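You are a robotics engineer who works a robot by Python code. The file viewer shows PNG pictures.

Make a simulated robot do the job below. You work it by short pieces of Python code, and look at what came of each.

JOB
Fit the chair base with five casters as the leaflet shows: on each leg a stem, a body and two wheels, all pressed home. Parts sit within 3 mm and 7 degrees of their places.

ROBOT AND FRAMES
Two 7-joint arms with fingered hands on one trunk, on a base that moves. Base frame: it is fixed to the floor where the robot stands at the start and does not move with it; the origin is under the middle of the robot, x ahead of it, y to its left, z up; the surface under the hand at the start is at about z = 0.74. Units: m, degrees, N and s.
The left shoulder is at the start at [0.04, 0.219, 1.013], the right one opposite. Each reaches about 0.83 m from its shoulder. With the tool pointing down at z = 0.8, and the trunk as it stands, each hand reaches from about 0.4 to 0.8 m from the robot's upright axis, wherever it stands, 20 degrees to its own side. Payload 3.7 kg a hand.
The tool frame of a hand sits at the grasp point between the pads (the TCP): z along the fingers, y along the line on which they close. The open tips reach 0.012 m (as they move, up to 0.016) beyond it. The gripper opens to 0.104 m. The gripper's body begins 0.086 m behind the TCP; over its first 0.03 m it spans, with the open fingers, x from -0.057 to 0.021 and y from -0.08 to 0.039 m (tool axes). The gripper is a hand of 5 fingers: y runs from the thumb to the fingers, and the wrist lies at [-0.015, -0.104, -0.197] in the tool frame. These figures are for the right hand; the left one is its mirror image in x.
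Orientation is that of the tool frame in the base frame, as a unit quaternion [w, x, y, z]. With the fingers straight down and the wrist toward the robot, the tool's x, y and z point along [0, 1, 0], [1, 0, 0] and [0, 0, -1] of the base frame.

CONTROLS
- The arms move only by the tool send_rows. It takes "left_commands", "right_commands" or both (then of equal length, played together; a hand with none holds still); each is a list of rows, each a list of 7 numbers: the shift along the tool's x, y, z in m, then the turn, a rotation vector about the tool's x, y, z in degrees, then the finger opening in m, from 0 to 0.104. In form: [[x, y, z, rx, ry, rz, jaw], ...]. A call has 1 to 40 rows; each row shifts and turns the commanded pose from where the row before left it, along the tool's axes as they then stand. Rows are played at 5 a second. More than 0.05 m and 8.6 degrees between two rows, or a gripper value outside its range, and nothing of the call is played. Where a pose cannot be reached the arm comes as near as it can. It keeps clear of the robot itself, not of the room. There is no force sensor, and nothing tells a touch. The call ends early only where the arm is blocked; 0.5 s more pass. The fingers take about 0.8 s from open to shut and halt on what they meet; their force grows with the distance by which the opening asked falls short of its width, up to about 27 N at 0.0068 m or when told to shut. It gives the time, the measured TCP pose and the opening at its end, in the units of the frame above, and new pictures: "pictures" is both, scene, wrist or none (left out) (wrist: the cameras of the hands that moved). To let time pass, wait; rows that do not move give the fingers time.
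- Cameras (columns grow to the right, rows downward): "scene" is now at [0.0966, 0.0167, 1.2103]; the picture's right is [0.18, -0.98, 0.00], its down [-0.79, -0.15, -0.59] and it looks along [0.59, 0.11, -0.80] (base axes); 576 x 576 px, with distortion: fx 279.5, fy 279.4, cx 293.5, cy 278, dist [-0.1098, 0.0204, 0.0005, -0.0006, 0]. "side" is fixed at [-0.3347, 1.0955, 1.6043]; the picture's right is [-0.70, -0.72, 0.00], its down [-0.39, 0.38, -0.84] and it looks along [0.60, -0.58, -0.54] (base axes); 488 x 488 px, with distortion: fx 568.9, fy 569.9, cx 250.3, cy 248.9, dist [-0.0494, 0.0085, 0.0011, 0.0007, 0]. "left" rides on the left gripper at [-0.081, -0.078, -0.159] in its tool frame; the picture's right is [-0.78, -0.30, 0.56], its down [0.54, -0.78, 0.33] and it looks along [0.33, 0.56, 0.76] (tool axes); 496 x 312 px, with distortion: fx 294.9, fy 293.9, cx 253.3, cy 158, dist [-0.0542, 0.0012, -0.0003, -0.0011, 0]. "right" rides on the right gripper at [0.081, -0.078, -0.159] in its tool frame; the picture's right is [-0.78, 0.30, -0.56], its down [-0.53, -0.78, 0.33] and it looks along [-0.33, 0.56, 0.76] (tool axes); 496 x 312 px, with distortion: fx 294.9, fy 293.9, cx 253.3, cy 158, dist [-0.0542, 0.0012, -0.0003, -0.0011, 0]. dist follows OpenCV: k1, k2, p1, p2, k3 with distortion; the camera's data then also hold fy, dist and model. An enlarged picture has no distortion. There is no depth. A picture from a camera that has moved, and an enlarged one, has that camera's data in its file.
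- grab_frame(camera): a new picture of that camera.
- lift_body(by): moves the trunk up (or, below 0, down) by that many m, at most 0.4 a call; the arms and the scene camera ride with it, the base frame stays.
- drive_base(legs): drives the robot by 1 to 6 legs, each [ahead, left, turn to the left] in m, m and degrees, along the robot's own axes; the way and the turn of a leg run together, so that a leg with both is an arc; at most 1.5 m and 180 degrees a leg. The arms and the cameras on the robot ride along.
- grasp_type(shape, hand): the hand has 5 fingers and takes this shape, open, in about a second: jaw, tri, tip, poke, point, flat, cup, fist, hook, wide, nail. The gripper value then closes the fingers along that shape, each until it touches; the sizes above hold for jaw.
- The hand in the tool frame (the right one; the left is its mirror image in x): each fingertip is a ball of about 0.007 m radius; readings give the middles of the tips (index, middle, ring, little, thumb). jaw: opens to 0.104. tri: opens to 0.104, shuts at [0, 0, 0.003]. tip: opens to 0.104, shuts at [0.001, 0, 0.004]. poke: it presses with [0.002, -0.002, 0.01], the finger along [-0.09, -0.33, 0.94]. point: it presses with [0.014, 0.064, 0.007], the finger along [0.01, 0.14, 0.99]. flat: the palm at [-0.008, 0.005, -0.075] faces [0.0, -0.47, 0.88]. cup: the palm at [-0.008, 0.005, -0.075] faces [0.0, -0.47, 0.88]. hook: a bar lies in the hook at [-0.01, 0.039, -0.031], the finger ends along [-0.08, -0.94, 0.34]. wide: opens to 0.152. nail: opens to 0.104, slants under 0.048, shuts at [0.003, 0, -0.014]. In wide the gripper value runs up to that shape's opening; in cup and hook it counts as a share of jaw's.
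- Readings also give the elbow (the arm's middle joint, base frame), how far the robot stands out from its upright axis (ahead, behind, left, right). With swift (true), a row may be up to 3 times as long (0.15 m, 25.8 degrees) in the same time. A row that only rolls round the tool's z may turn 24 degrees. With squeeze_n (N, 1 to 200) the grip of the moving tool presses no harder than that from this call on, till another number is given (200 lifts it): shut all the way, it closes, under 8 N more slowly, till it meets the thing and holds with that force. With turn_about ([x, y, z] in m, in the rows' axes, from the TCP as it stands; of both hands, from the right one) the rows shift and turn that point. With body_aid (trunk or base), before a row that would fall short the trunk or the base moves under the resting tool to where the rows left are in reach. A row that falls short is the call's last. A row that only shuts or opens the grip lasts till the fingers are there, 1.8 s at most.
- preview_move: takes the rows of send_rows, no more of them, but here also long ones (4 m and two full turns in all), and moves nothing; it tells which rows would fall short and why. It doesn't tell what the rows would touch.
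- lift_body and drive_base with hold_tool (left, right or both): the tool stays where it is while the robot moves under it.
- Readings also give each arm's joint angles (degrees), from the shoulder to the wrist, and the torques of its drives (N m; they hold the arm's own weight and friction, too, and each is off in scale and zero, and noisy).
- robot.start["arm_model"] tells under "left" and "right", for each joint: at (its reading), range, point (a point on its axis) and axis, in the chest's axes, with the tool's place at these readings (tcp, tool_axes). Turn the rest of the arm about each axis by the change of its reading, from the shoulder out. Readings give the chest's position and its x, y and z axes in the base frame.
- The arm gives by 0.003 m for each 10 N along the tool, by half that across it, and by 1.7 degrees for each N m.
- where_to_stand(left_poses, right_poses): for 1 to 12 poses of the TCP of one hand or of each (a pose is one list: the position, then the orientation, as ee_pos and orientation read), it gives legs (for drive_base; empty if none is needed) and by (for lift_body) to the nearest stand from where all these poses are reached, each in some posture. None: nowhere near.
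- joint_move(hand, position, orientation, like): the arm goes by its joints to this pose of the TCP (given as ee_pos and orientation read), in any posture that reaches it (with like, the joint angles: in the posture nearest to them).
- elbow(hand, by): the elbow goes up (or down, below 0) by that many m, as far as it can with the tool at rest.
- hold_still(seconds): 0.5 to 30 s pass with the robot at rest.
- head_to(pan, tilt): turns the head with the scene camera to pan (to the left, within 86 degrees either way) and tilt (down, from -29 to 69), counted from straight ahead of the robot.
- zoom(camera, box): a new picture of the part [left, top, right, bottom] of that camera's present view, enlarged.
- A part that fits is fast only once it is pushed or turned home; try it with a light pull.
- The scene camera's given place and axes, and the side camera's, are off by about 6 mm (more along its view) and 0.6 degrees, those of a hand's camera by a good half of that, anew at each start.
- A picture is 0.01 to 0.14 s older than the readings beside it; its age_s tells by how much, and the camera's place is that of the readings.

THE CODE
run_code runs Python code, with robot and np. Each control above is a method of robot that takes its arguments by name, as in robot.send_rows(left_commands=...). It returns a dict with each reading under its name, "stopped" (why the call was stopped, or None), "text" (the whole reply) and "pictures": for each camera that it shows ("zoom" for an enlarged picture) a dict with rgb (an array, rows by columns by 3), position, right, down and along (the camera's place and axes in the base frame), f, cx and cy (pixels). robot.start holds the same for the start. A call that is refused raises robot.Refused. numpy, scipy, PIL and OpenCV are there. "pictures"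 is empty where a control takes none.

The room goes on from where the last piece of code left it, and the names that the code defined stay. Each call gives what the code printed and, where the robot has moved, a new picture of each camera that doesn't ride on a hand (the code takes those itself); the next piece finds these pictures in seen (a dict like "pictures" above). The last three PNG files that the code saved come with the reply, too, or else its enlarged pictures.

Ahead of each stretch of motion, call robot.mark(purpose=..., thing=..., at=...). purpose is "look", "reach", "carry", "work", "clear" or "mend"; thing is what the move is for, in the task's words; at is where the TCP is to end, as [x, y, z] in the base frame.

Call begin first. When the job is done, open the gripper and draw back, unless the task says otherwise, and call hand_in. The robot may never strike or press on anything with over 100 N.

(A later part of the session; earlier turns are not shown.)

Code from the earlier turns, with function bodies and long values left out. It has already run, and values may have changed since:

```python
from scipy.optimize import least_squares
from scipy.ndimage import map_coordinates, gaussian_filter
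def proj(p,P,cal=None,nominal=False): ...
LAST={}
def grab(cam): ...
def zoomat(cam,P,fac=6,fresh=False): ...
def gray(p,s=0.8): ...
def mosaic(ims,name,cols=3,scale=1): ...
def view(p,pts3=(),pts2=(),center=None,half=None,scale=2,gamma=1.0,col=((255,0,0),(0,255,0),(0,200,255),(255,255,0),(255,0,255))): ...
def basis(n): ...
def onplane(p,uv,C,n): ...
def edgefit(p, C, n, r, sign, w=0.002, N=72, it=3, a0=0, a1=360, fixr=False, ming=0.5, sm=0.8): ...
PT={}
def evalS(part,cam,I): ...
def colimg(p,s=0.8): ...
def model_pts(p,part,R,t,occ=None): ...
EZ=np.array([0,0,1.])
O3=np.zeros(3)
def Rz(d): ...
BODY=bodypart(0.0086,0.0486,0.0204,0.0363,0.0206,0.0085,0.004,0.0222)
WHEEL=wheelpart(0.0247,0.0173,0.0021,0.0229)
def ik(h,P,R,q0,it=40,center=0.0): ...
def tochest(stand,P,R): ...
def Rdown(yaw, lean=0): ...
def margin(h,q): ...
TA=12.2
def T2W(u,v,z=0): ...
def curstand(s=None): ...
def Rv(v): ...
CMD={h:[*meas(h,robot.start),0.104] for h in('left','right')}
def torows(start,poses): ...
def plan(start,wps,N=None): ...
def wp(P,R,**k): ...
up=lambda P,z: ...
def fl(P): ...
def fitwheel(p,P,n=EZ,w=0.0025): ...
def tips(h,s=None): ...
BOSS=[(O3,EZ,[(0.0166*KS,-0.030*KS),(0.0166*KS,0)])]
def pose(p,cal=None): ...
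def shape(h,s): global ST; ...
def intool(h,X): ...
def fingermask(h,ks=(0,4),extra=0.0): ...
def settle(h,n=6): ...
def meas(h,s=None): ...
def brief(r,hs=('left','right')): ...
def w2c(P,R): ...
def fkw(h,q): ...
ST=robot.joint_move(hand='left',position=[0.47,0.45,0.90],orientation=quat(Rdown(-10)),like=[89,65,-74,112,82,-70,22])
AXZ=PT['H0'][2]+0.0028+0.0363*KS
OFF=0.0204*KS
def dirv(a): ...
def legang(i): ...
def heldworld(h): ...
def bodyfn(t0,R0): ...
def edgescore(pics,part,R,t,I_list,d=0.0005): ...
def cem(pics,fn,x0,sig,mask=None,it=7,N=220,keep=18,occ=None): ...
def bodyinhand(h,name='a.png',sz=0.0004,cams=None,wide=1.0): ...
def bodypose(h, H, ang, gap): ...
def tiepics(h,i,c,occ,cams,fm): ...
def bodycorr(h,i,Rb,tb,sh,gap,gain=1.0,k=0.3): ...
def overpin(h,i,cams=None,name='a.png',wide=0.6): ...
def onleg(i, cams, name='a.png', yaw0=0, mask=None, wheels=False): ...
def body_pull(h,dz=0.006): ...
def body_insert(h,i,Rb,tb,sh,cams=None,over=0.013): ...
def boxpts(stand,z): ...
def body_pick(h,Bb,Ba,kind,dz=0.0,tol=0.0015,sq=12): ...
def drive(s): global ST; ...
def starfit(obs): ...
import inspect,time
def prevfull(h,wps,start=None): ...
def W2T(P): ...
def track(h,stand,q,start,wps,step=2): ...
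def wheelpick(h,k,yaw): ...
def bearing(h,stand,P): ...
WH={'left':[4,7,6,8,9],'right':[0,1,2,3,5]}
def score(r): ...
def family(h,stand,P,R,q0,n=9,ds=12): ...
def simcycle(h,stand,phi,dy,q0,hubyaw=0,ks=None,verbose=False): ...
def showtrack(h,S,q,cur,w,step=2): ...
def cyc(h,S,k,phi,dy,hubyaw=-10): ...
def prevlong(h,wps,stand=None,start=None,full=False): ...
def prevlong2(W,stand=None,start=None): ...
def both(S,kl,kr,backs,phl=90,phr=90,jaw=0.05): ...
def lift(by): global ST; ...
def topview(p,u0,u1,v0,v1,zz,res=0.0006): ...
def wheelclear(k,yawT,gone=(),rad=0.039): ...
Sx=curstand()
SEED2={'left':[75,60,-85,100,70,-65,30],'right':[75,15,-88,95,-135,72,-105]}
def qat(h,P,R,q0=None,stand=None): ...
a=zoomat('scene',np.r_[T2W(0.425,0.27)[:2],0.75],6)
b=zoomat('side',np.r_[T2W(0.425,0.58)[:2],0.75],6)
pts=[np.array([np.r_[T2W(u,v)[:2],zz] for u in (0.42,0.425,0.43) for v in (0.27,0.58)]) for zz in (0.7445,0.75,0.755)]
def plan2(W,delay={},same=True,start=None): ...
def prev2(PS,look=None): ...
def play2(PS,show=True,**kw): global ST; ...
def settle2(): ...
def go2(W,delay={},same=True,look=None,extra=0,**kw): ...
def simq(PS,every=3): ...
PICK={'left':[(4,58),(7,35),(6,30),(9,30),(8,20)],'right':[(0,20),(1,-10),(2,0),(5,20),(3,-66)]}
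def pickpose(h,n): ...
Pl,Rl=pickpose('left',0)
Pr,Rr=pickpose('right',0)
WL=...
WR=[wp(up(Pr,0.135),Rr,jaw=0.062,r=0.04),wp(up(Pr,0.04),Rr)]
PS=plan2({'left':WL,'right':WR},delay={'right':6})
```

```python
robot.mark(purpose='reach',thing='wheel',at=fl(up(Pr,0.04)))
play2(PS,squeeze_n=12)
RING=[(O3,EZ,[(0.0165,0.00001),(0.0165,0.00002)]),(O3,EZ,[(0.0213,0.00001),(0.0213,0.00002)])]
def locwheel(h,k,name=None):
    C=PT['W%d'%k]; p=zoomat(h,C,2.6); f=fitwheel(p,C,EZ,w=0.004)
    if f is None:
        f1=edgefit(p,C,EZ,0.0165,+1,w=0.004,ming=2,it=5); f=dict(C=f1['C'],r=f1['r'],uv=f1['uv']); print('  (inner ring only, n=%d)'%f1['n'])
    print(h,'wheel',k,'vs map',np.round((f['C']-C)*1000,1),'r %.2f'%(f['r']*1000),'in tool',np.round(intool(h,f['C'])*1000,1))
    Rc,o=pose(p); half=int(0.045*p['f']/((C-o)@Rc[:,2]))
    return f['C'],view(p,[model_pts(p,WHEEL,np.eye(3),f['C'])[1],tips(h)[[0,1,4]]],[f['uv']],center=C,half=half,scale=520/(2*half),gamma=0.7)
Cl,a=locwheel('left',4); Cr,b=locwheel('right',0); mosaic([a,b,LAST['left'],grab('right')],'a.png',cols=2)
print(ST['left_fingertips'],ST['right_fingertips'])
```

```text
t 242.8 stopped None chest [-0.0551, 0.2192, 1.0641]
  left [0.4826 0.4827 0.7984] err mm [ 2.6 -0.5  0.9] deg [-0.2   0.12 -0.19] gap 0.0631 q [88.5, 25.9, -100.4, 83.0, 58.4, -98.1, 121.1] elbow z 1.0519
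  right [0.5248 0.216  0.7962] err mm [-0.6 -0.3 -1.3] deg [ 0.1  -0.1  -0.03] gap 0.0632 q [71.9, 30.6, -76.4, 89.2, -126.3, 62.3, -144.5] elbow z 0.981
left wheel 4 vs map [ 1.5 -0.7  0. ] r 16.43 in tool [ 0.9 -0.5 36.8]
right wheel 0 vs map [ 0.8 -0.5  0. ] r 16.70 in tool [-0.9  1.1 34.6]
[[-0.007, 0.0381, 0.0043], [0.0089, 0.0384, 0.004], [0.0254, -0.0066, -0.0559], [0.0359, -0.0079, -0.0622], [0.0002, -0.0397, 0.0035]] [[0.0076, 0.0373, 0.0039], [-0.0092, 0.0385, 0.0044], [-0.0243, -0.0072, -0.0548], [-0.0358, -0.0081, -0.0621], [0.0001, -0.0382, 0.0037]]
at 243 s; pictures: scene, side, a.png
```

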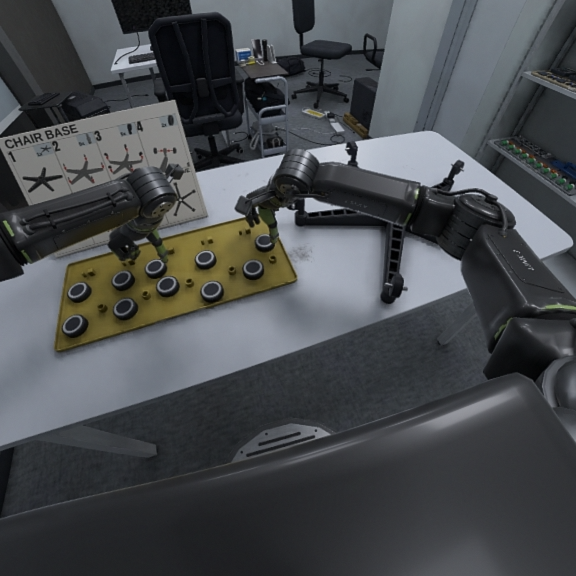

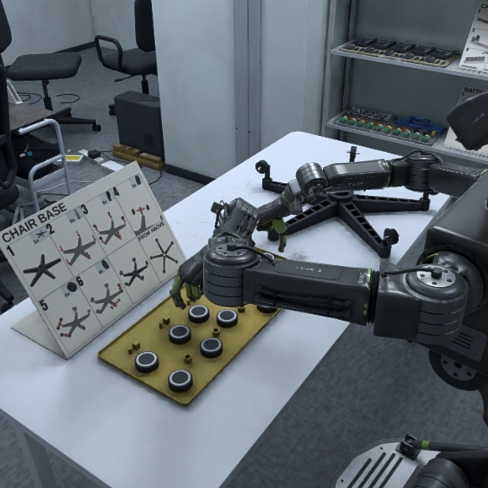

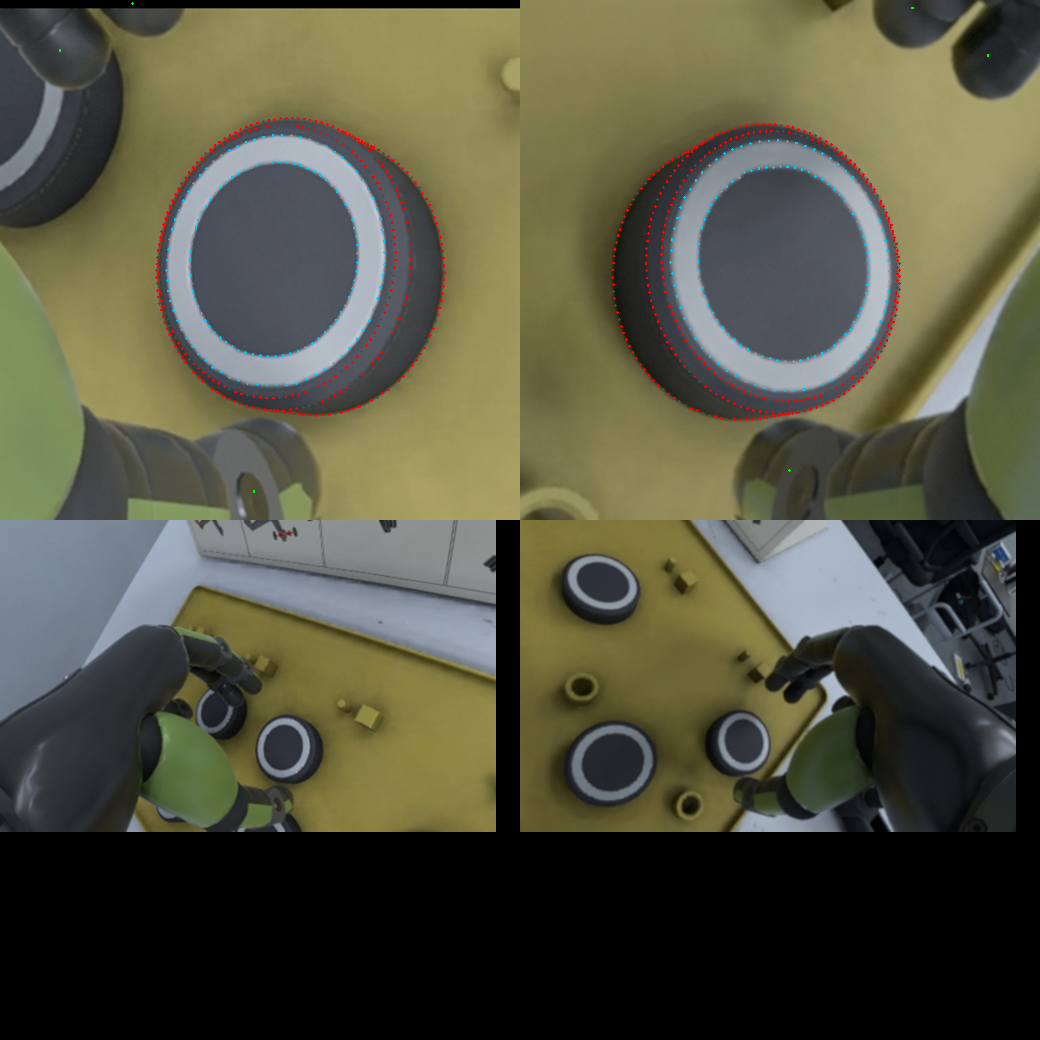

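```python
def downto(h,C,zt,xoff=0.0):
    P,R=meas(h); Pc,Rc=CMD[h][:2]; tgt=np.r_[(C-R@[xoff,0,0])[:2],zt]; return Pc+(tgt-P),Rc
Tl=downto('left',Cl,0.758,0.0005); Tr=downto('right',Cr,0.759,-0.0005)
robot.mark(purpose='reach',thing='wheel',at=fl(Tr[0]))
go2({'left':[wp(*Tl,v=0.018)],'right':[wp(*Tr,v=0.018)]})
Cl,a=locwheel('left',4); Cr,b=locwheel('right',0); mosaic([a,b],'a.png',cols=2)
print(ST['left_fingertips'],ST['right_fingertips'])
```

```text
t 244.1 stopped None chest [-0.0551, 0.2192, 1.0646]
  left [0.4809 0.4835 0.7594] err mm [1.5 0.8 2.2] deg [-0.02  0.11 -0.23] gap 0.0631 q [85.0, 25.0, -102.8, 81.1, 56.2, -94.4, 123.2] elbow z 1.0364
  right [0.5251 0.2174 0.761 ] err mm [-1.5  0.8  0.8] deg [ 0.02 -0.03 -0.08] gap 0.0632 q [68.7, 29.8, -77.9, 86.6, -129.0, 58.4, -144.4] elbow z 0.9642
left wheel 4 vs map [1.  0.8 0. ] r 16.56 in tool [ 0.1  0.5 -2.2]
right wheel 0 vs map [-0.4  0.   0. ] r 16.82 in tool [-0.9 -0.6 -0.6]
[[-0.007, 0.0381, 0.0043], [0.0089, 0.0384, 0.004], [0.0254, -0.0066, -0.0559], [0.0359, -0.0079, -0.0622], [0.0002, -0.0397, 0.0035]] [[0.0076, 0.0373, 0.0039], [-0.0092, 0.0385, 0.0044], [-0.0243, -0.0072, -0.0548], [-0.0358, -0.0081, -0.0621], [0.0001, -0.0382, 0.0037]]
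at 244 s; pictures: scene, side, a.png
```

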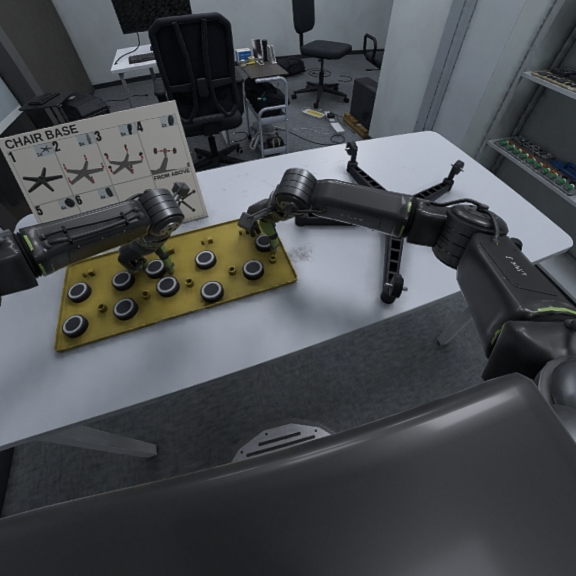

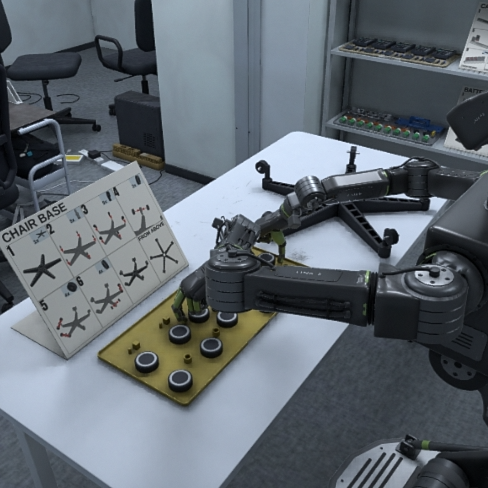

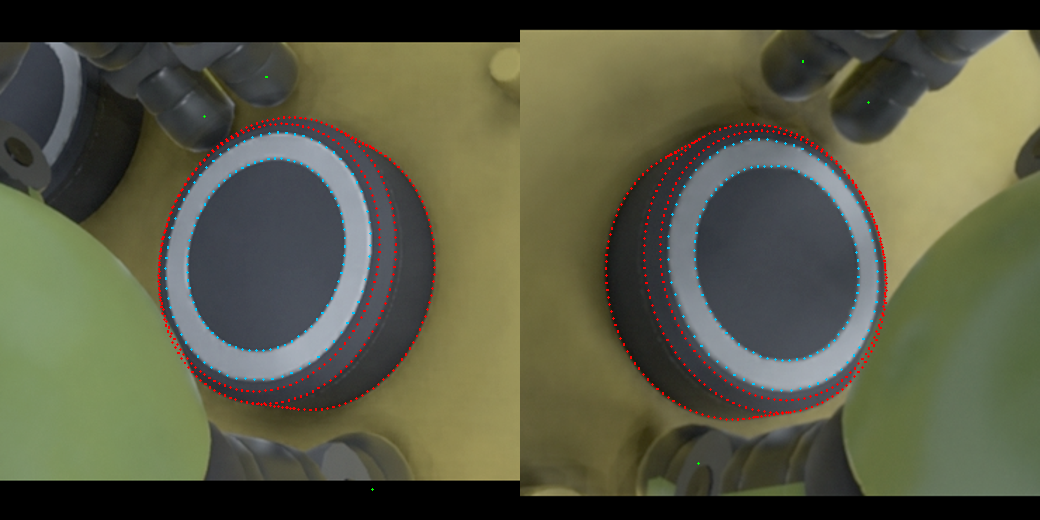

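```python
RR=[0.01655,0.0213]
def ringpts(p,C,n,w=0.002,mask=None):
    out=[]
    for r,sg in zip(RR,(+1,-1)):
        a,b,n_=basis(n); g=gray(p,0.8); H,W=g.shape; s=np.linspace(-w,w,41); uv=[]
        t=np.radians(np.arange(0,360,4)); D=np.outer(np.cos(t),a)+np.outer(np.sin(t),b); X=C+r*D
        ok=np.ones(len(t),bool) if mask is None else mask(p,X,None)
        for dd in D[ok]:
            q=proj(p,C+np.outer(r+s,dd))
            if q.min()<1 or q[:,0].max()>W-2 or q[:,1].max()>H-2: continue
            v=map_coordinates(g,[q[:,1],q[:,0]],order=3,prefilter=False,mode='nearest'); gr=np.gradient(v)*sg/np.linalg.norm(q[1]-q[0]); j=np.argmax(gr)
            if j<1 or j>39 or gr[j]<1.2: continue
            den=gr[j-1]-2*gr[j]+gr[j+1]; f=j+(0.5*(gr[j-1]-gr[j+1])/den if den<0 else 0)
            uv.append([np.interp(f,np.arange(41),q[:,0]),np.interp(f,np.arange(41),q[:,1])])
        out.append(np.array(uv).reshape(-1,2))
    return out
def ringfit(p,C,n,ws=(0.004,0.002,0.001),mask=None,fixn=False):
    C=np.array(C,float); n=np.array(n,float)
    for w in ws:
        uv=ringpts(p,C,n,w,mask); a,b,n=basis(n)
        def fun(x):
            nn=n+x[3]*a+x[4]*b; nn/=np.linalg.norm(nn); c=C+x[:3]
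            return np.r_[np.concatenate([np.linalg.norm(onplane(p,u,c,nn)-c,axis=1)-r-sg*x[5] for u,r,sg in zip(uv,RR,(1,-1)) if len(u)])/0.00008,x[3:5]/(1e-4 if fixn else 0.2),x[5]/0.0002,x[:3]/0.01]
        s=least_squares(fun,np.zeros(6),loss='cauchy' if w<0.003 else 'soft_l1',x_scale=[.001]*3+[.01,.01,.0001]); x=s.x
        C=C+x[:3]; n=n+x[3]*a+x[4]*b; n/=np.linalg.norm(n)
    r=s.fun[:-6]; return dict(C=C,n=n,uv=np.concatenate(uv),inl=int((np.abs(r)<2).sum()),N=len(r),rms=np.sqrt((r[np.abs(r)<2]**2).mean())*0.08,bias=x[5])
HW={}
def wheelworld(h): P,R=meas(h); return P+R@HW[h][0],R@HW[h][1]
def Rn(n): a,b,n=basis(n); return np.c_[a,b,n]
def wheelinhand(h,ws=(0.004,0.002,0.001),size=520):
    C,n=wheelworld(h); p=zoomat(h,C,2.6); f=ringfit(p,C,n,ws); P,R=meas(h); old=HW[h]; HW[h]=((f['C']-P)@R,f['n']@R)
    print(h,'wheel in tool',np.round(HW[h][0]*1000,1),'tilt deg',np.round(np.degrees(HW[h][1][:2]),1),'world n',np.round(f['n'],3),'inl %d/%d rms %.3f bias %.2f'%(f['inl'],f['N'],f['rms'],f['bias']*1000))
    Rc,o=pose(p); half=int(0.045*p['f']/((C-o)@Rc[:,2]))
    return view(p,[model_pts(p,WHEEL,Rn(f['n']),f['C'])[1],tips(h)[[0,1,4]]],[f['uv']],center=C,half=half,scale=size/(2*half),gamma=0.7)
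for h,C in (('left',Cl),('right',Cr)):
    P,R=meas(h); HW[h]=((C-P)@R,EZ@R); wheelinhand(h)
def grip2(jaw,sq=None):
    global ST
    kw={} if sq is None else dict(squeeze_n=sq)
    ST=robot.send_rows(left_commands=[[0,0,0,0,0,0,float(jaw)]],right_commands=[[0,0,0,0,0,0,float(jaw)]],**kw); LAST.clear()
    for h in CMD: CMD[h][2]=jaw
    settle2(); brief(ST); print(ST['left_fingertips'],ST['right_fingertips'])
grip2(0,12)
mosaic([wheelinhand('left'),wheelinhand('right')],'a.png')
```

```text
left wheel in tool [ 0.   0.4 -2.4] tilt deg [ 0.1 -0.1] world n [-0.    -0.001  1.   ] inl 174/180 rms 0.044 bias -0.03
right wheel in tool [-0.2 -1.3 -1.9] tilt deg [-0.1  0.3] world n [0.005 0.001 1.   ] inl 138/180 rms 0.070 bias 0.05
t 245.8 stopped None chest [-0.055, 0.2192, 1.0646]
  left [0.4807 0.484  0.7597] err mm [1.3 1.2 2.5] deg [-0.03  0.13 -0.2 ] gap 0.0402 q [85.0, 25.1, -102.7, 81.2, 56.3, -94.4, 123.1] elbow z 1.0355
  right [0.5251 0.2174 0.761 ] err mm [-1.5  0.8  0.8] deg [ 0.03 -0.03 -0.07] gap 0.042 q [68.7, 29.8, -77.9, 86.6, -129.0, 58.4, -144.3] elbow z 0.9642
[[-0.0091, 0.0269, 0.0045], [0.0079, 0.0264, 0.0039], [0.024, -0.0064, -0.0611], [0.0362, -0.008, -0.0673], [0.0002, -0.031, 0.0027]] [[0.0096, 0.026, 0.0029], [-0.0085, 0.0262, 0.0045], [-0.0249, -0.0074, -0.0616], [-0.036, -0.0074, -0.0673], [-0.0002, -0.0317, 0.0029]]
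left wheel in tool [-0.7 -1.8 -2.3] tilt deg [0.  0.3] world n [0.003 0.005 1.   ] inl 168/180 rms 0.050 bias -0.03
right wheel in tool [-0.6 -2.  -2.9] tilt deg [-0.9  0.7] world n [ 0.018 -0.007  1.   ] inl 146/180 rms 0.086 bias 0.17
at 246 s; pictures: scene, side, a.png
```

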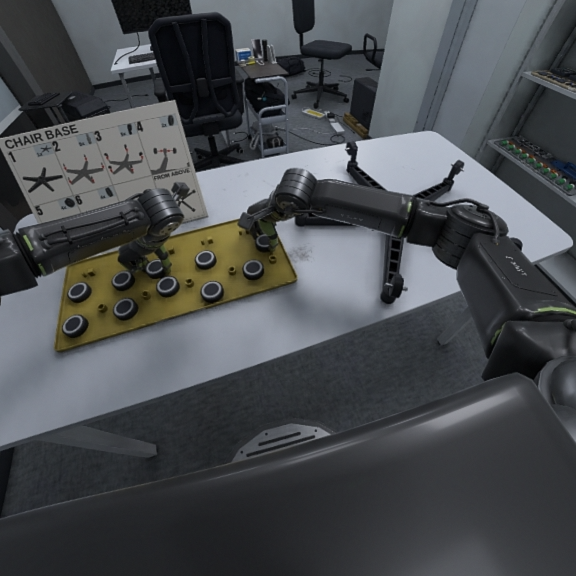

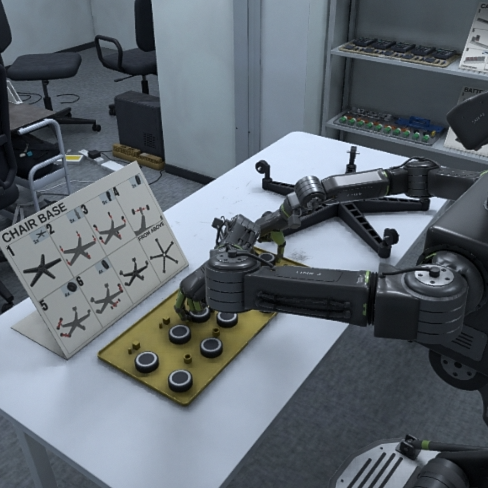

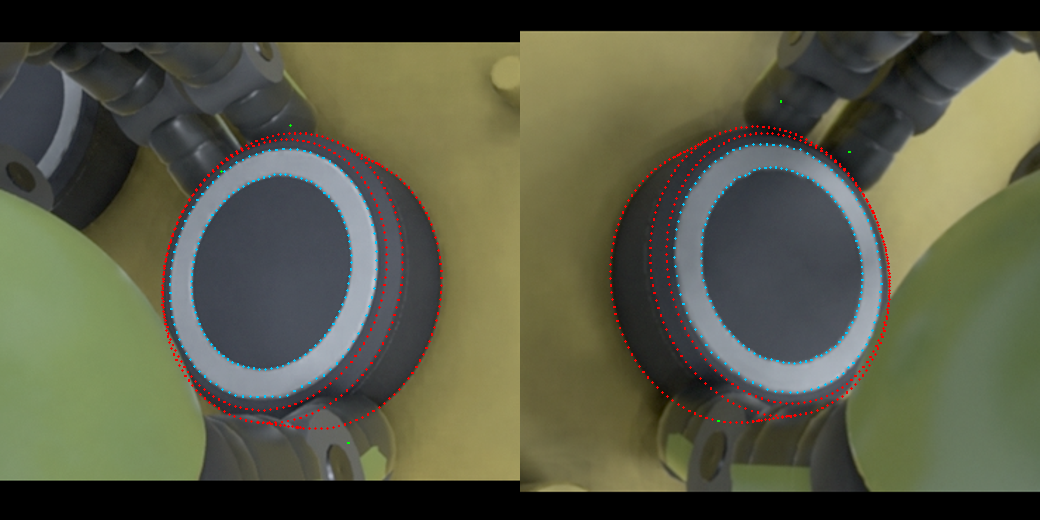

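```python
HOME=0.00855+0.0174   # ring face from the caster's middle plane when a wheel touches the disc
ims,out=onleg(4,('scene','side'),'a.png')
x=out[0]; AX=dict(A=np.r_[x[:2],0]+dirv(legang(4)+x[3])*OFF+[0,0,AXZ],ang=legang(4)+x[3]); print(AX)
def wheelpose(h,back,phi=90,A=None,ang=None):
    A=AX['A'] if A is None else A; ang=AX['ang'] if ang is None else ang
    z=dirv(ang+90) if h=='left' else dirv(ang-90); y=-dirv(ang)*np.cos(np.radians(phi))-EZ*np.sin(np.radians(phi)); R=np.c_[np.cross(y,z),y,z]
    n=R@HW[h][1]; ax=np.cross(n,-z); R=Rv(ax)@R
    return A-z*(HOME+back)-R@HW[h][0],R
def tostation(back=0.028):
    W={}
    for h in ('left','right'):
        P0,R0,_=CMD[h]; Ps,Rs=wheelpose(h,back); Pa,_=wheelpose(h,back+0.012)
        if h=='right': W[h]=[wp(up(P0,0.025),R0,v=0.02,r=0.01),wp(np.r_[P0[:2],0.895],R0,r=0.06),wp(up(Pa,0.095),Rs,r=0.035,w=8.2),wp(Ps,Rs,v=0.03)]
        else: W[h]=[wp(up(P0,0.025),R0,v=0.02,r=0.01),wp(np.r_[P0[:2],0.865],R0,r=0.06),wp(up(wheelpose(h,back+0.04)[0],0.045),Rs,r=0.035,w=8.2),wp(Ps,Rs,v=0.03)]
    return W
W_=tostation(); PS=plan2(W_); LOOK={h:[wp(*wheelpose(h,-0.018))] for h in CMD}
print(prev2(PS,LOOK)); simq(PS,2)
```

```text
scene leg 4 dxy [-0.2  0.6] body gap 0.62 mm (+-0.24) yaw 0.7
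side leg 4 dxy [-0.4  0.3] body gap 0.28 mm (+-0.13) yaw -0.2
{'A': array([ 0.3116, -0.0317,  0.8138]), 'ang': np.float64(-203.17503391445368)}
every row is in reach
left 27
   0 [0.571 0.371 0.76 ] [  85.   24. -103.   79.   56.  -94.  122.] e 0.000 elbow [0.36 0.52 1.03] wrist [0.51 0.28 0.96]
   2 [0.571 0.371 0.785] [  87.   25. -102.   81.   58.  -96.  121.] e 0.000 elbow [0.36 0.53 1.05] wrist [0.51 0.28 0.98]
   4 [0.571 0.37  0.833] [  92.   26. -100.   82.   61. -100.  119.] e 0.000 elbow [0.36 0.53 1.07] wrist [0.51 0.28 1.03]
   6 [0.553 0.339 0.864] [  94.   25.  -95.   83.   68. -103.  118.] e 0.000 elbow [0.36 0.53 1.08] wrist [0.51 0.27 1.07]
   8 [0.527 0.293 0.863] [  92.   23.  -90.   83.   75. -102.  120.] e 0.000 elbow [0.36 0.52 1.07] wrist [0.5  0.26 1.08]
   10 [0.501 0.246 0.862] [  89.   21.  -85.   82.   82. -100.  122.] e 0.000 elbow [0.36 0.51 1.06] wrist [0.5  0.25 1.08]
   12 [0.475 0.2   0.862] [ 86.  19. -81.  82.  87. -96. 123.] e 0.000 elbow [0.36 0.5  1.05] wrist [0.5  0.24 1.08]
   14 [0.449 0.153 0.861] [ 82.  17. -77.  81.  92. -92. 125.] e 0.000 elbow [0.36 0.48 1.03] wrist [0.49 0.22 1.07]
   16 [0.422 0.107 0.86 ] [ 77.  14. -74.  80.  95. -87. 125.] e 0.000 elbow [0.36 0.47 1.  ] wrist [0.49 0.21 1.05]
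   18 [0.396 0.06  0.859] [ 72.  11. -72.  78.  98. -81. 124.] e 0.000 elbow [0.36 0.45 0.98] wrist [0.48 0.19 1.02]
   20 [0.37  0.013 0.858] [ 67.   6. -70.  76. 101. -75. 121.] e 0.000 elbow [0.35 0.43 0.95] wrist [0.47 0.16 0.99]
   22 [ 0.346 -0.027  0.847] [ 62.   1. -69.  72. 102. -70. 118.] e 0.000 elbow [0.33 0.4  0.92] wrist [0.46 0.14 0.95]
   24 [ 0.332 -0.048  0.821] [ 59.  -2. -71.  69. 100. -68. 116.] e 0.000 elbow [0.32 0.38 0.91] wrist [0.44 0.12 0.93]
   26 [ 0.327 -0.054  0.812] [ 59.  -3. -72.  68.  99. -67. 116.] e 0.000 elbow [0.32 0.38 0.91] wrist [0.44 0.11 0.92]
right 27
   0 [0.56  0.1   0.767] [  69.   30.  -78.   85. -128.   59. -146.] e 0.000 elbow [ 0.27 -0.16  0.97] wrist [0.47 0.05 0.96]
   2 [0.56  0.1   0.821] [  74.   30.  -76.   88. -123.   64. -146.] e 0.000 elbow [ 0.27 -0.17  0.99] wrist [0.47 0.05 1.02]
   4 [0.547 0.089 0.888] [  80.   33.  -71.   91. -116.   72. -142.] e 0.000 elbow [ 0.27 -0.18  1.02] wrist [0.47 0.03 1.08]
   6 [0.516 0.063 0.897] [  78.   40.  -67.   96. -110.   75. -131.] e 0.000 elbow [ 0.24 -0.21  1.02] wrist [ 0.45 -0.01  1.09]
   8 [0.485 0.037 0.898] [  74.   48.  -63.  101. -103.   76. -120.] e 0.000 elbow [ 0.21 -0.24  1.01] wrist [ 0.43 -0.06  1.09]
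   10 [0.454 0.011 0.899] [  70.   56.  -59.  106.  -96.   74. -110.] e 0.000 elbow [ 0.17 -0.27  1.01] wrist [ 0.4  -0.1   1.08]
   12 [ 0.422 -0.015  0.9  ] [  64.   66.  -56.  110.  -88.   71. -101.] e 0.000 elbow [ 0.12 -0.29  1.01] wrist [ 0.37 -0.14  1.07]
   14 [ 0.391 -0.041  0.902] [ 59.  76. -54. 113. -79.  65. -94.] e 0.000 elbow [ 0.07 -0.31  1.03] wrist [ 0.33 -0.18  1.06]
   16 [ 0.36  -0.067  0.903] [ 53.  88. -55. 116. -67.  57. -91.] e 0.000 elbow [ 0.01 -0.32  1.06] wrist [ 0.29 -0.22  1.05]
   18 [ 0.329 -0.093  0.904] [ 49.  99. -59. 118. -52.  50. -92.] e 0.000 elbow [-0.04 -0.31  1.09] wrist [ 0.25 -0.25  1.04]
   20 [ 0.298 -0.119  0.905] [ 49. 109. -67. 120. -37.  47. -95.] e 0.000 elbow [-0.08 -0.3   1.13] wrist [ 0.2  -0.28  1.02]
   22 [ 0.268 -0.143  0.896] [ 51. 116. -77. 120. -25.  47. -97.] e 0.000 elbow [-0.1  -0.28  1.14] wrist [ 0.15 -0.3   1.  ]
   24 [ 0.267 -0.142  0.839] [  51.  110.  -88.  117.  -22.   40. -105.] e 0.000 elbow [-0.09 -0.3   1.12] wrist [ 0.15 -0.3   0.95]
   26 [ 0.269 -0.139  0.812] [  51.  107.  -92.  115.  -21.   38. -109.] e 0.000 elbow [-0.07 -0.3   1.11] wrist [ 0.15 -0.3   0.92]
at 246 s; pictures: scene, side, a.png
```

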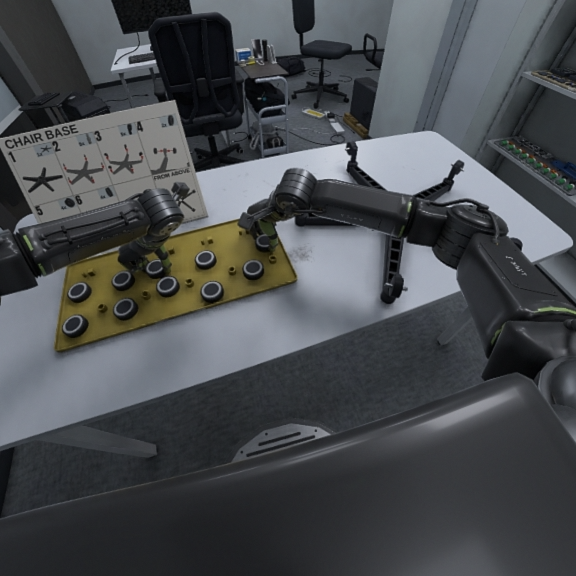

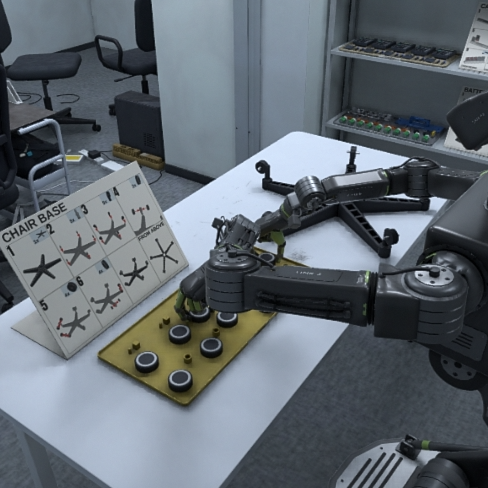

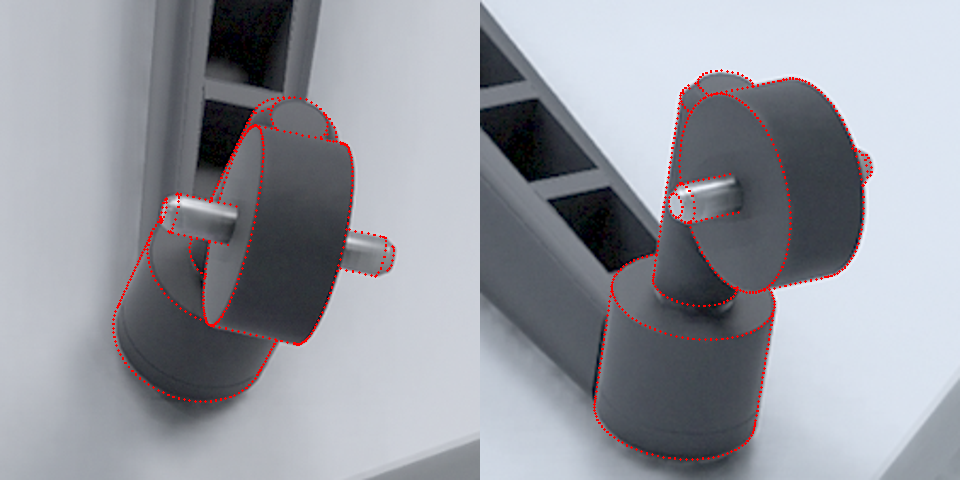

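```python
robot.mark(purpose='carry',thing='wheel',at=fl(PS['right'][-1][0]))
play2(PS)
print(ST['left_fingertips'],ST['right_fingertips'])
a=wheelinhand('left'); b=wheelinhand('right')
ims=[]
for k,f in (('left',1.8),('right',1.8),('scene',5),('side',6)):
    p=zoomat(k,AX['A'],f); Rb=Rz(AX['ang']); tb=AX['A']-Rb@[OFF,0,0.0365]
    pts=[model_pts(p,BODY,Rb,tb)[1]]+[model_pts(p,WHEEL,Rn(wheelworld(h)[1]),wheelworld(h)[0])[1] for h in CMD]
    Rc,o=pose(p); half=int(0.075*p['f']/((AX['A']-o)@Rc[:,2])); ims.append(view(p,pts,center=AX['A'],half=half,scale=640/(2*half),gamma=0.6))
mosaic(ims,'a.png',cols=2)
```

```text
t 252.4 stopped None chest [-0.0579, 0.2169, 1.061]
  left [0.3315 0.0173 0.8129] err mm [0.3 1.3 0.9] deg [ 0.28  0.27 -0.11] gap 0.0412 q [60.1, -1.2, -73.8, 70.8, 101.5, -65.1, 117.5] elbow z 0.9108
  right [ 0.2916 -0.0806  0.8103] err mm [-0.3 -1.7 -1.5] deg [-0.16  0.2  -0.18] gap 0.0417 q [51.2, 107.6, -91.7, 116.9, -21.7, 37.4, -108.1] elbow z 1.1102
[[-0.0091, 0.0269, 0.0045], [0.0079, 0.0264, 0.0039], [0.0246, -0.0045, -0.0652], [0.0375, -0.0047, -0.0707], [-0.0011, -0.03, 0.0038]] [[0.0096, 0.026, 0.0029], [-0.0085, 0.0262, 0.0045], [-0.0257, -0.0042, -0.066], [-0.0373, -0.0055, -0.0697], [0.0003, -0.0316, 0.0035]]
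left wheel in tool [-0.9 -1.6 -2.1] tilt deg [0.9 0.6] world n [ 0.382  0.924 -0.002] inl 172/180 rms 0.063 bias -0.03
right wheel in tool [-0.7 -2.1 -1.9] tilt deg [-0.2  0.6] world n [-0.385 -0.923  0.006] inl 151/176 rms 0.054 bias -0.04
at 252 s; pictures: scene, side, a.png
```

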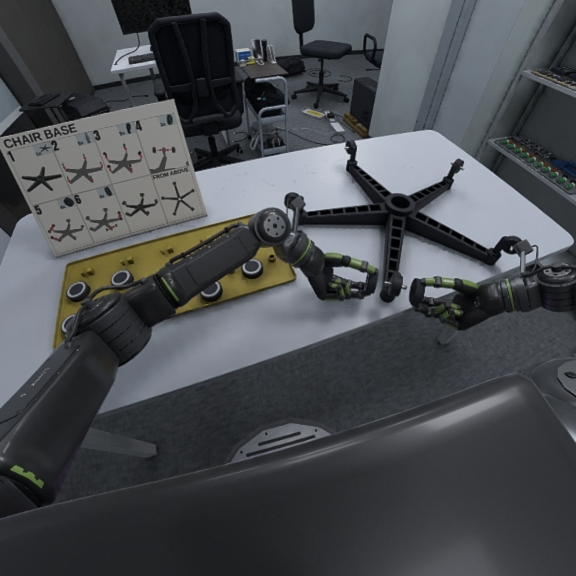

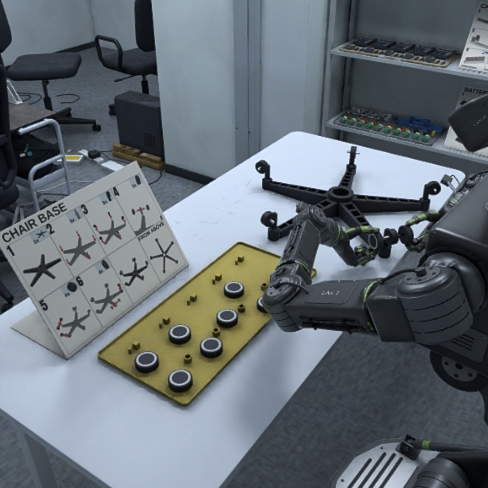

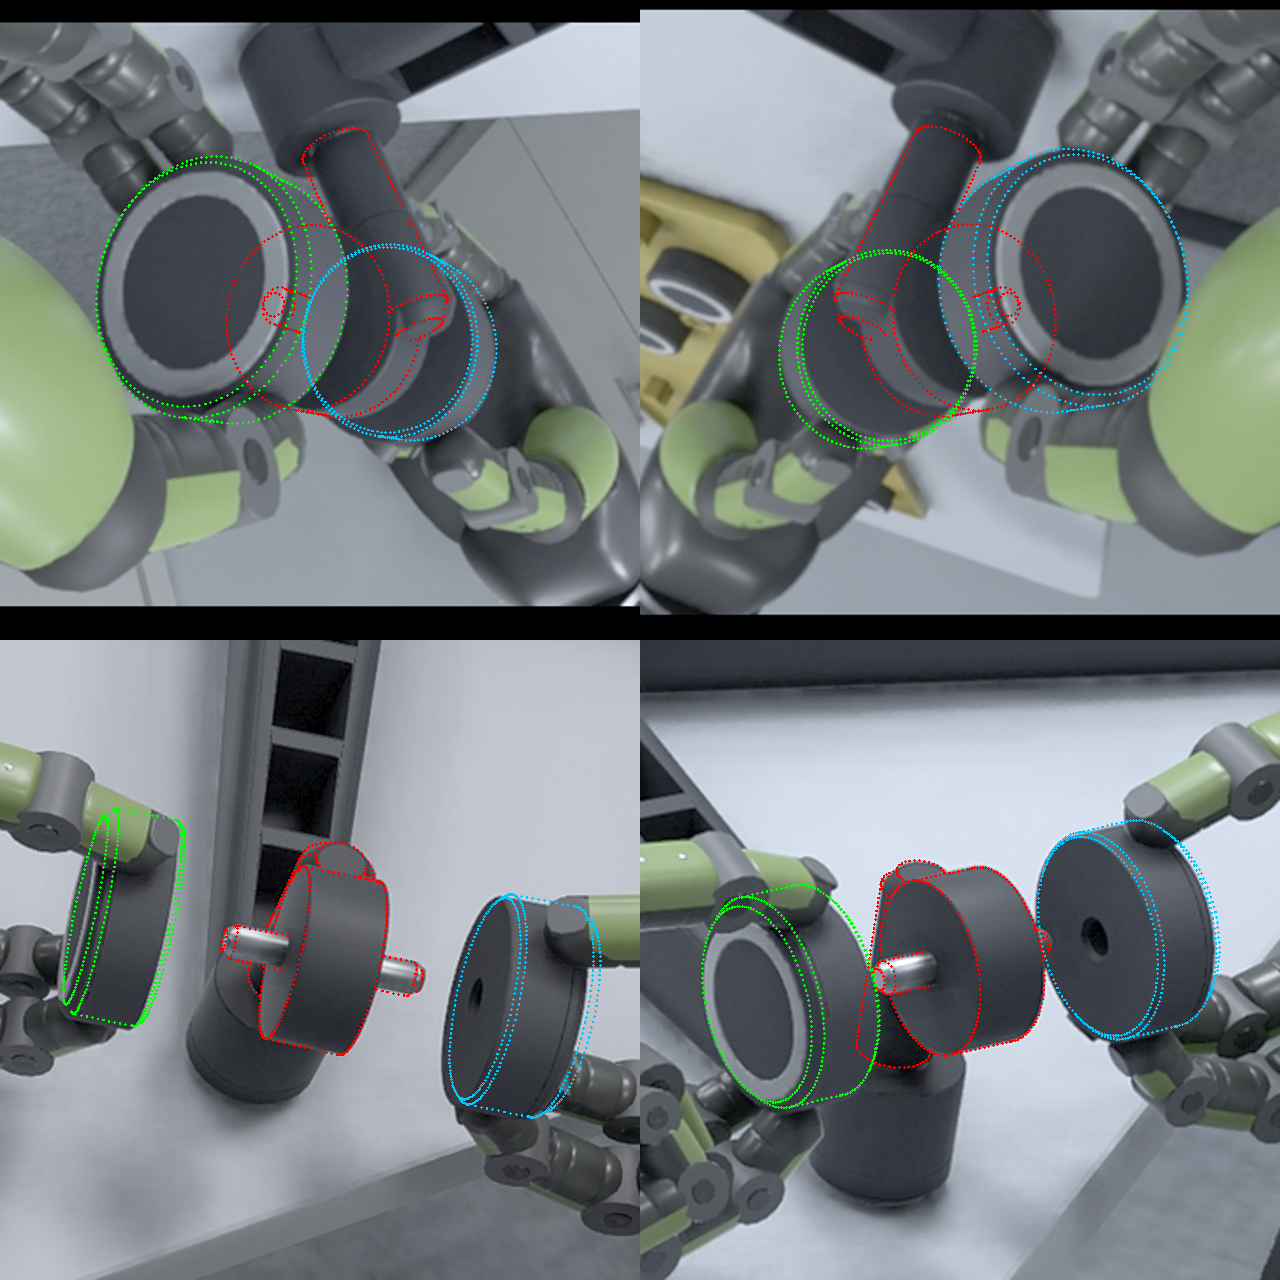

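```python
Cw,nw=wheelworld('right'); hole=Cw-nw*0.0174
ims=[]
for k in ('side','scene'):
    p=zoomat(k,hole,6); Rc,o=pose(p); half=int(0.03*p['f']/((hole-o)@Rc[:,2])); ims.append(view(p,[],center=hole,half=half,scale=640/(2*half),gamma=0.5))
mosaic(ims,'a.png')
```

```text
at 252 s; pictures: a.png
```

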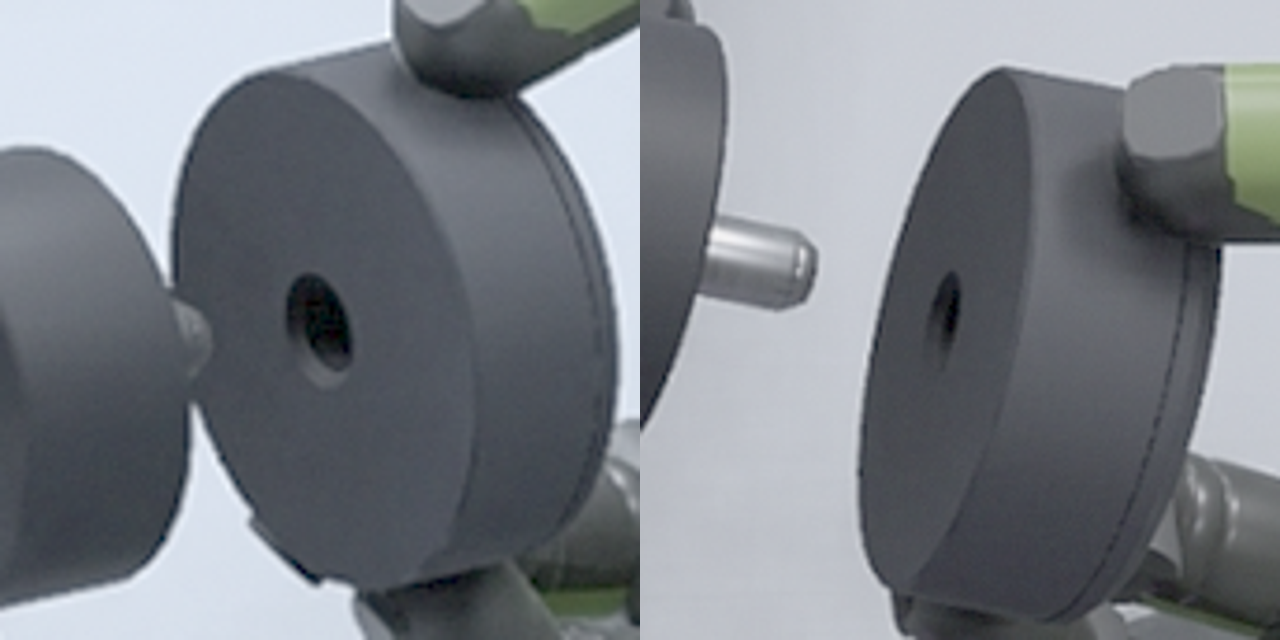

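```python
def mfit2(pics,fn,x0,sig,ws=(0.002,0.0012,0.0007,0.0005),mask=None,ming=1.0,sc=0.00015,verbose=True):
    # fn(x,k)->(part in world, shift of camera k)
    x=np.array(x0,float); x0=x.copy(); sig=np.array(sig,float)
    for w in ws:
        data=[]
        for k,p in enumerate(pics):
            part,dt=fn(x,k); p['dt']=dt; I,P,T=model_pts(p,part,np.eye(3),O3)
            if mask is not None: m=mask(p,P,I); I,P,T=I[m],P[m],T[m]
            if len(P)==0: continue
            o=pose(p)[1]; d=P-o; d/=np.linalg.norm(d,axis=1)[:,None]; Nn=np.cross(d,T); ln=np.linalg.norm(Nn,axis=1); Nn/=np.maximum(ln,1e-6)[:,None]
            s=np.linspace(-w,w,31); Q=P[:,None,:]+s[None,:,None]*Nn[:,None,:]; q=proj(p,Q.reshape(-1,3)).reshape(len(P),31,2)
            H,W=p['rgb'].shape[:2]; ok=(q.min((1,2))>1)&(q[...,0].max(1)<W-2)&(q[...,1].max(1)<H-2)&(ln>0.2)
            v=np.stack([map_coordinates(g,[q[...,1],q[...,0]],order=3,prefilter=False,mode='nearest') for g in colimg(p)],-1)
            gr=np.linalg.norm(np.gradient(v,axis=1),axis=2)/np.linalg.norm(q[:,1]-q[:,0],axis=1)[:,None]/1.732
            loc=np.zeros_like(gr,bool); loc[:,1:-1]=(gr[:,1:-1]>=gr[:,:-2])&(gr[:,1:-1]>gr[:,2:])
            sc_=np.where(loc,gr*np.exp(-0.5*(s/(w*0.8))**2),0); j=sc_.argmax(1); ar=np.arange(len(P)); ok&=(sc_[ar,j]>0)&(gr[ar,j]>ming); j=np.clip(j,1,29)
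            den=gr[ar,j-1]-2*gr[ar,j]+gr[ar,j+1]; f=j+np.where(den<0,0.5*(gr[ar,j-1]-gr[ar,j+1])/np.minimum(den,-1e-9),0)
            E=P+(-w+f*w/15)[:,None]*Nn; wt=np.minimum(1,np.sqrt(gr[ar,j]/6))
            if ok.any(): data.append((k,o-dt,I[ok],E[ok]-dt,Nn[ok],wt[ok]))
        def fun(x,raw=False):
            r=[]
            for k,o,I,E,Nn,wt in data:
                part,dt=fn(x,k); P,T=evalS(part,o+dt,I); e=((P-dt-E)*Nn).sum(1)
                if raw: r.append(e); continue
                c=max(sc,w/4); r.append(wt*np.sign(e)*np.sqrt(np.log1p((e/c)**2))*c/0.0003)
            return r if raw else np.r_[np.concatenate(r),(x-x0)/sig]
        s=least_squares(fun,x,x_scale=sig,max_nfev=6); x=s.x
    for k,p in enumerate(pics): p['dt']=fn(x,k)[1]
    e=fun(x,True); sd=np.sqrt(np.diag(np.linalg.pinv(s.jac.T@s.jac)))
    if verbose: print('inl',[(pics[d[0]]['cam'],int((np.abs(k)<0.0003).sum()),len(k)) for d,k in zip(data,e)])
    return x,sd,data
WS=dict(R=0.02485,T=0.0171,ch=0.0021,hole=0.0054)
def wheelpart(C,n,ws=None):
    ws=ws or WS; R_,T_,ch=ws['R'],ws['T'],ws['ch']
    return [(C,n,[(R_,-T_),(R_,-ch),(R_-0.0018,0.0)]),(C,n,[(RR[0],0.0)]),(C,n,[(RR[1],0.0)]),(C,n,[(ws['hole'],-T_)])]
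def casterpart(A,Rb):
    tb=A-Rb@[OFF,0,0.0365]; return [(tb+Rb@o,Rb@a,pr) for o,a,pr in BODY]+[(up(tb,-0.0028),EZ,BOSS[0][2])]
def handsmask(extra=0.001):
    ms=[fingermask(h,(0,1,4),extra) for h in CMD]
    return lambda p,X,I: ms[0](p,X,I)&ms[1](p,X,I)
def stationfit(cams=('left','right','scene','side'),shape=False,name='a.png',ws=(0.002,0.0012,0.0007,0.0005),dA=0.0015,half_m=0.065,inhand=True):
    if inhand:
        for h in CMD: wheelinhand(h)
    pics=[zoomat(k,AX['A'],{'left':2.0,'right':2.0,'scene':6,'side':6}[k]) for k in cams]
    A0,ang0=AX['A'],AX['ang']; W0_={h:wheelworld(h) for h in CMD}; fm=handsmask(); nc=len(pics); D0=[np.array(DT.get(k,O3)) for k in cams]
    def get(x):
        Rb=Rv(np.radians([x[4],x[5],0]))@Rz(ang0+x[3]); o={'A':A0+x[:3],'Rb':Rb}
        for i,h in enumerate(CMD):
            y=x[6+5*i:11+5*i]; a,b,n=basis(W0_[h][1]); n=n+np.radians(y[3])*a+np.radians(y[4])*b; o[h]=(W0_[h][0]+y[:3],n/np.linalg.norm(n))
        o['ws']=dict(R=WS['R']+x[-3],T=WS['T']+x[-2],ch=WS['ch'],hole=WS['hole']+x[-1]) if shape else WS
        return o
    cache={}
    def fn(x,k):
        key=x.tobytes()
        if key not in cache:
            cache.clear(); o=get(x); cache[key]=casterpart(o['A'],o['Rb'])+wheelpart(*o['left'],o['ws'])+wheelpart(*o['right'],o['ws'])
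        return cache[key],x[16+3*k:19+3*k]
    def mask(p,X,I):
        ok=~((I[:,0]==3)&(I[:,1]==0)&(I[:,2]==0)); d=X-A0; inw=-dirv(ang0)
        ok&=~((I[:,0]==3)&(d@inw>OFF+0.008)&(X[:,2]<0.7725)); ok&=~((I[:,0]==0)&(I[:,1]==0)&(I[:,2]>=1))
        return ok&fm(p,X,I)
    x0=np.r_[np.zeros(16),np.concatenate(D0),[0]*3*shape]; sig=np.r_[dA,dA,0.0004,1.5,0.7,0.7,[.0015,.0015,.0015,1,1]*2,np.concatenate([[0.0004 if k=='side' else 0.001]*3 for k in cams]),[0.0005]*3*shape]
    x,sd,dat=mfit2(pics,fn,x0,sig,ws=ws,mask=mask); o=get(x)
    for k,p in enumerate(pics): DT[p['cam']]=p['dt'].copy()
    Rb=o['Rb']; AX.update(A=o['A'],ang=ang0+x[3],Rb=Rb)
    print('caster moved',np.round(x[:3]*1000,1),'ang %.1f'%(AX['ang']%360),'tilt',np.round(x[4:6],1),'z %.4f'%o['A'][2],'| cams',{p['cam']:np.round(p['dt']*1000,1).tolist() for p in pics})
    if shape: print(o['ws'],sd[-3:])
    for i,h in enumerate(CMD):
        C,n=o[h]; s=-1 if h=='left' else 1; m=(C-n*o['ws']['T']-o['A'])@Rb; nb=n@Rb
        o[h+'_e']=np.array([m[0],s*m[1]-0.00855,m[2]]); o[h+'_tilt']=np.degrees([nb[0],nb[2]])
        print(' ',h,'hole vs axle: out %.1f up %.1f | gap to disc %.1f | face tilt out %.1f up %.1f'%(m[0]*1000,m[2]*1000,o[h+'_e'][1]*1000,*o[h+'_tilt']),'sd',np.round(sd[6+5*i:9+5*i]*1000,2),'vs hand',np.round(x[6+5*i:9+5*i]*1000,1))
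    if name:
        ims=[]
        for k,p in enumerate(pics):
            I,P,T=model_pts(p,fn(x,k)[0],np.eye(3),O3); m=mask(p,P,I); Rc,oc=pose(p); half=int(half_m*p['f']/((AX['A']-oc)@Rc[:,2]))
            ims.append(view(p,[P[m&(I[:,0]<4)],P[m&(I[:,0]>=4)]],center=AX['A'],half=half,scale=600/(2*half),gamma=0.55))
        mosaic(ims,name,cols=2)
    return o
DT={}; print(list(CMD)); t0=time.time(); o=stationfit(shape=True); print(time.time()-t0)
```

```text
['left', 'right']
left wheel in tool [-0.9 -1.6 -2.1] tilt deg [0.9 0.6] world n [ 0.382  0.924 -0.002] inl 169/180 rms 0.061 bias -0.03
right wheel in tool [-0.8 -2.1 -1.9] tilt deg [-0.3  0.5] world n [-0.387 -0.922  0.008] inl 152/176 rms 0.055 bias -0.04
inl [('left', 655, 789), ('right', 567, 651), ('scene', 661, 850), ('side', 698, 813)]
caster moved [ 0.7 -1.5 -0.3] ang 156.5 tilt [0.1 0.6] z 0.8135 | cams {'left': [-0.1, 0.5, -0.7], 'right': [-0.5, 1.5, 1.0], 'scene': [0.0, -0.9, -0.0], 'side': [0.1, -0.3, 0.2]}
{'R': np.float64(0.024763301604720105), 'T': np.float64(0.017060371536857934), 'ch': 0.0021, 'hole': np.float64(0.005401273730456609)} [0.     0.     0.0001]
  left hole vs axle: out 1.4 up 0.4 | gap to disc 31.1 | face tilt out 1.3 up 0.2 sd [0.34 0.39 0.28] vs hand [ 0.   0.7 -0.7]
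  right hole vs axle: out 2.1 up -0.9 | gap to disc 26.3 | face tilt out -0.3 up 0.9 sd [0.34 0.41 0.28] vs hand [-0.5  2.1  0.8]
25.959609270095825
at 252 s; pictures: a.png
```

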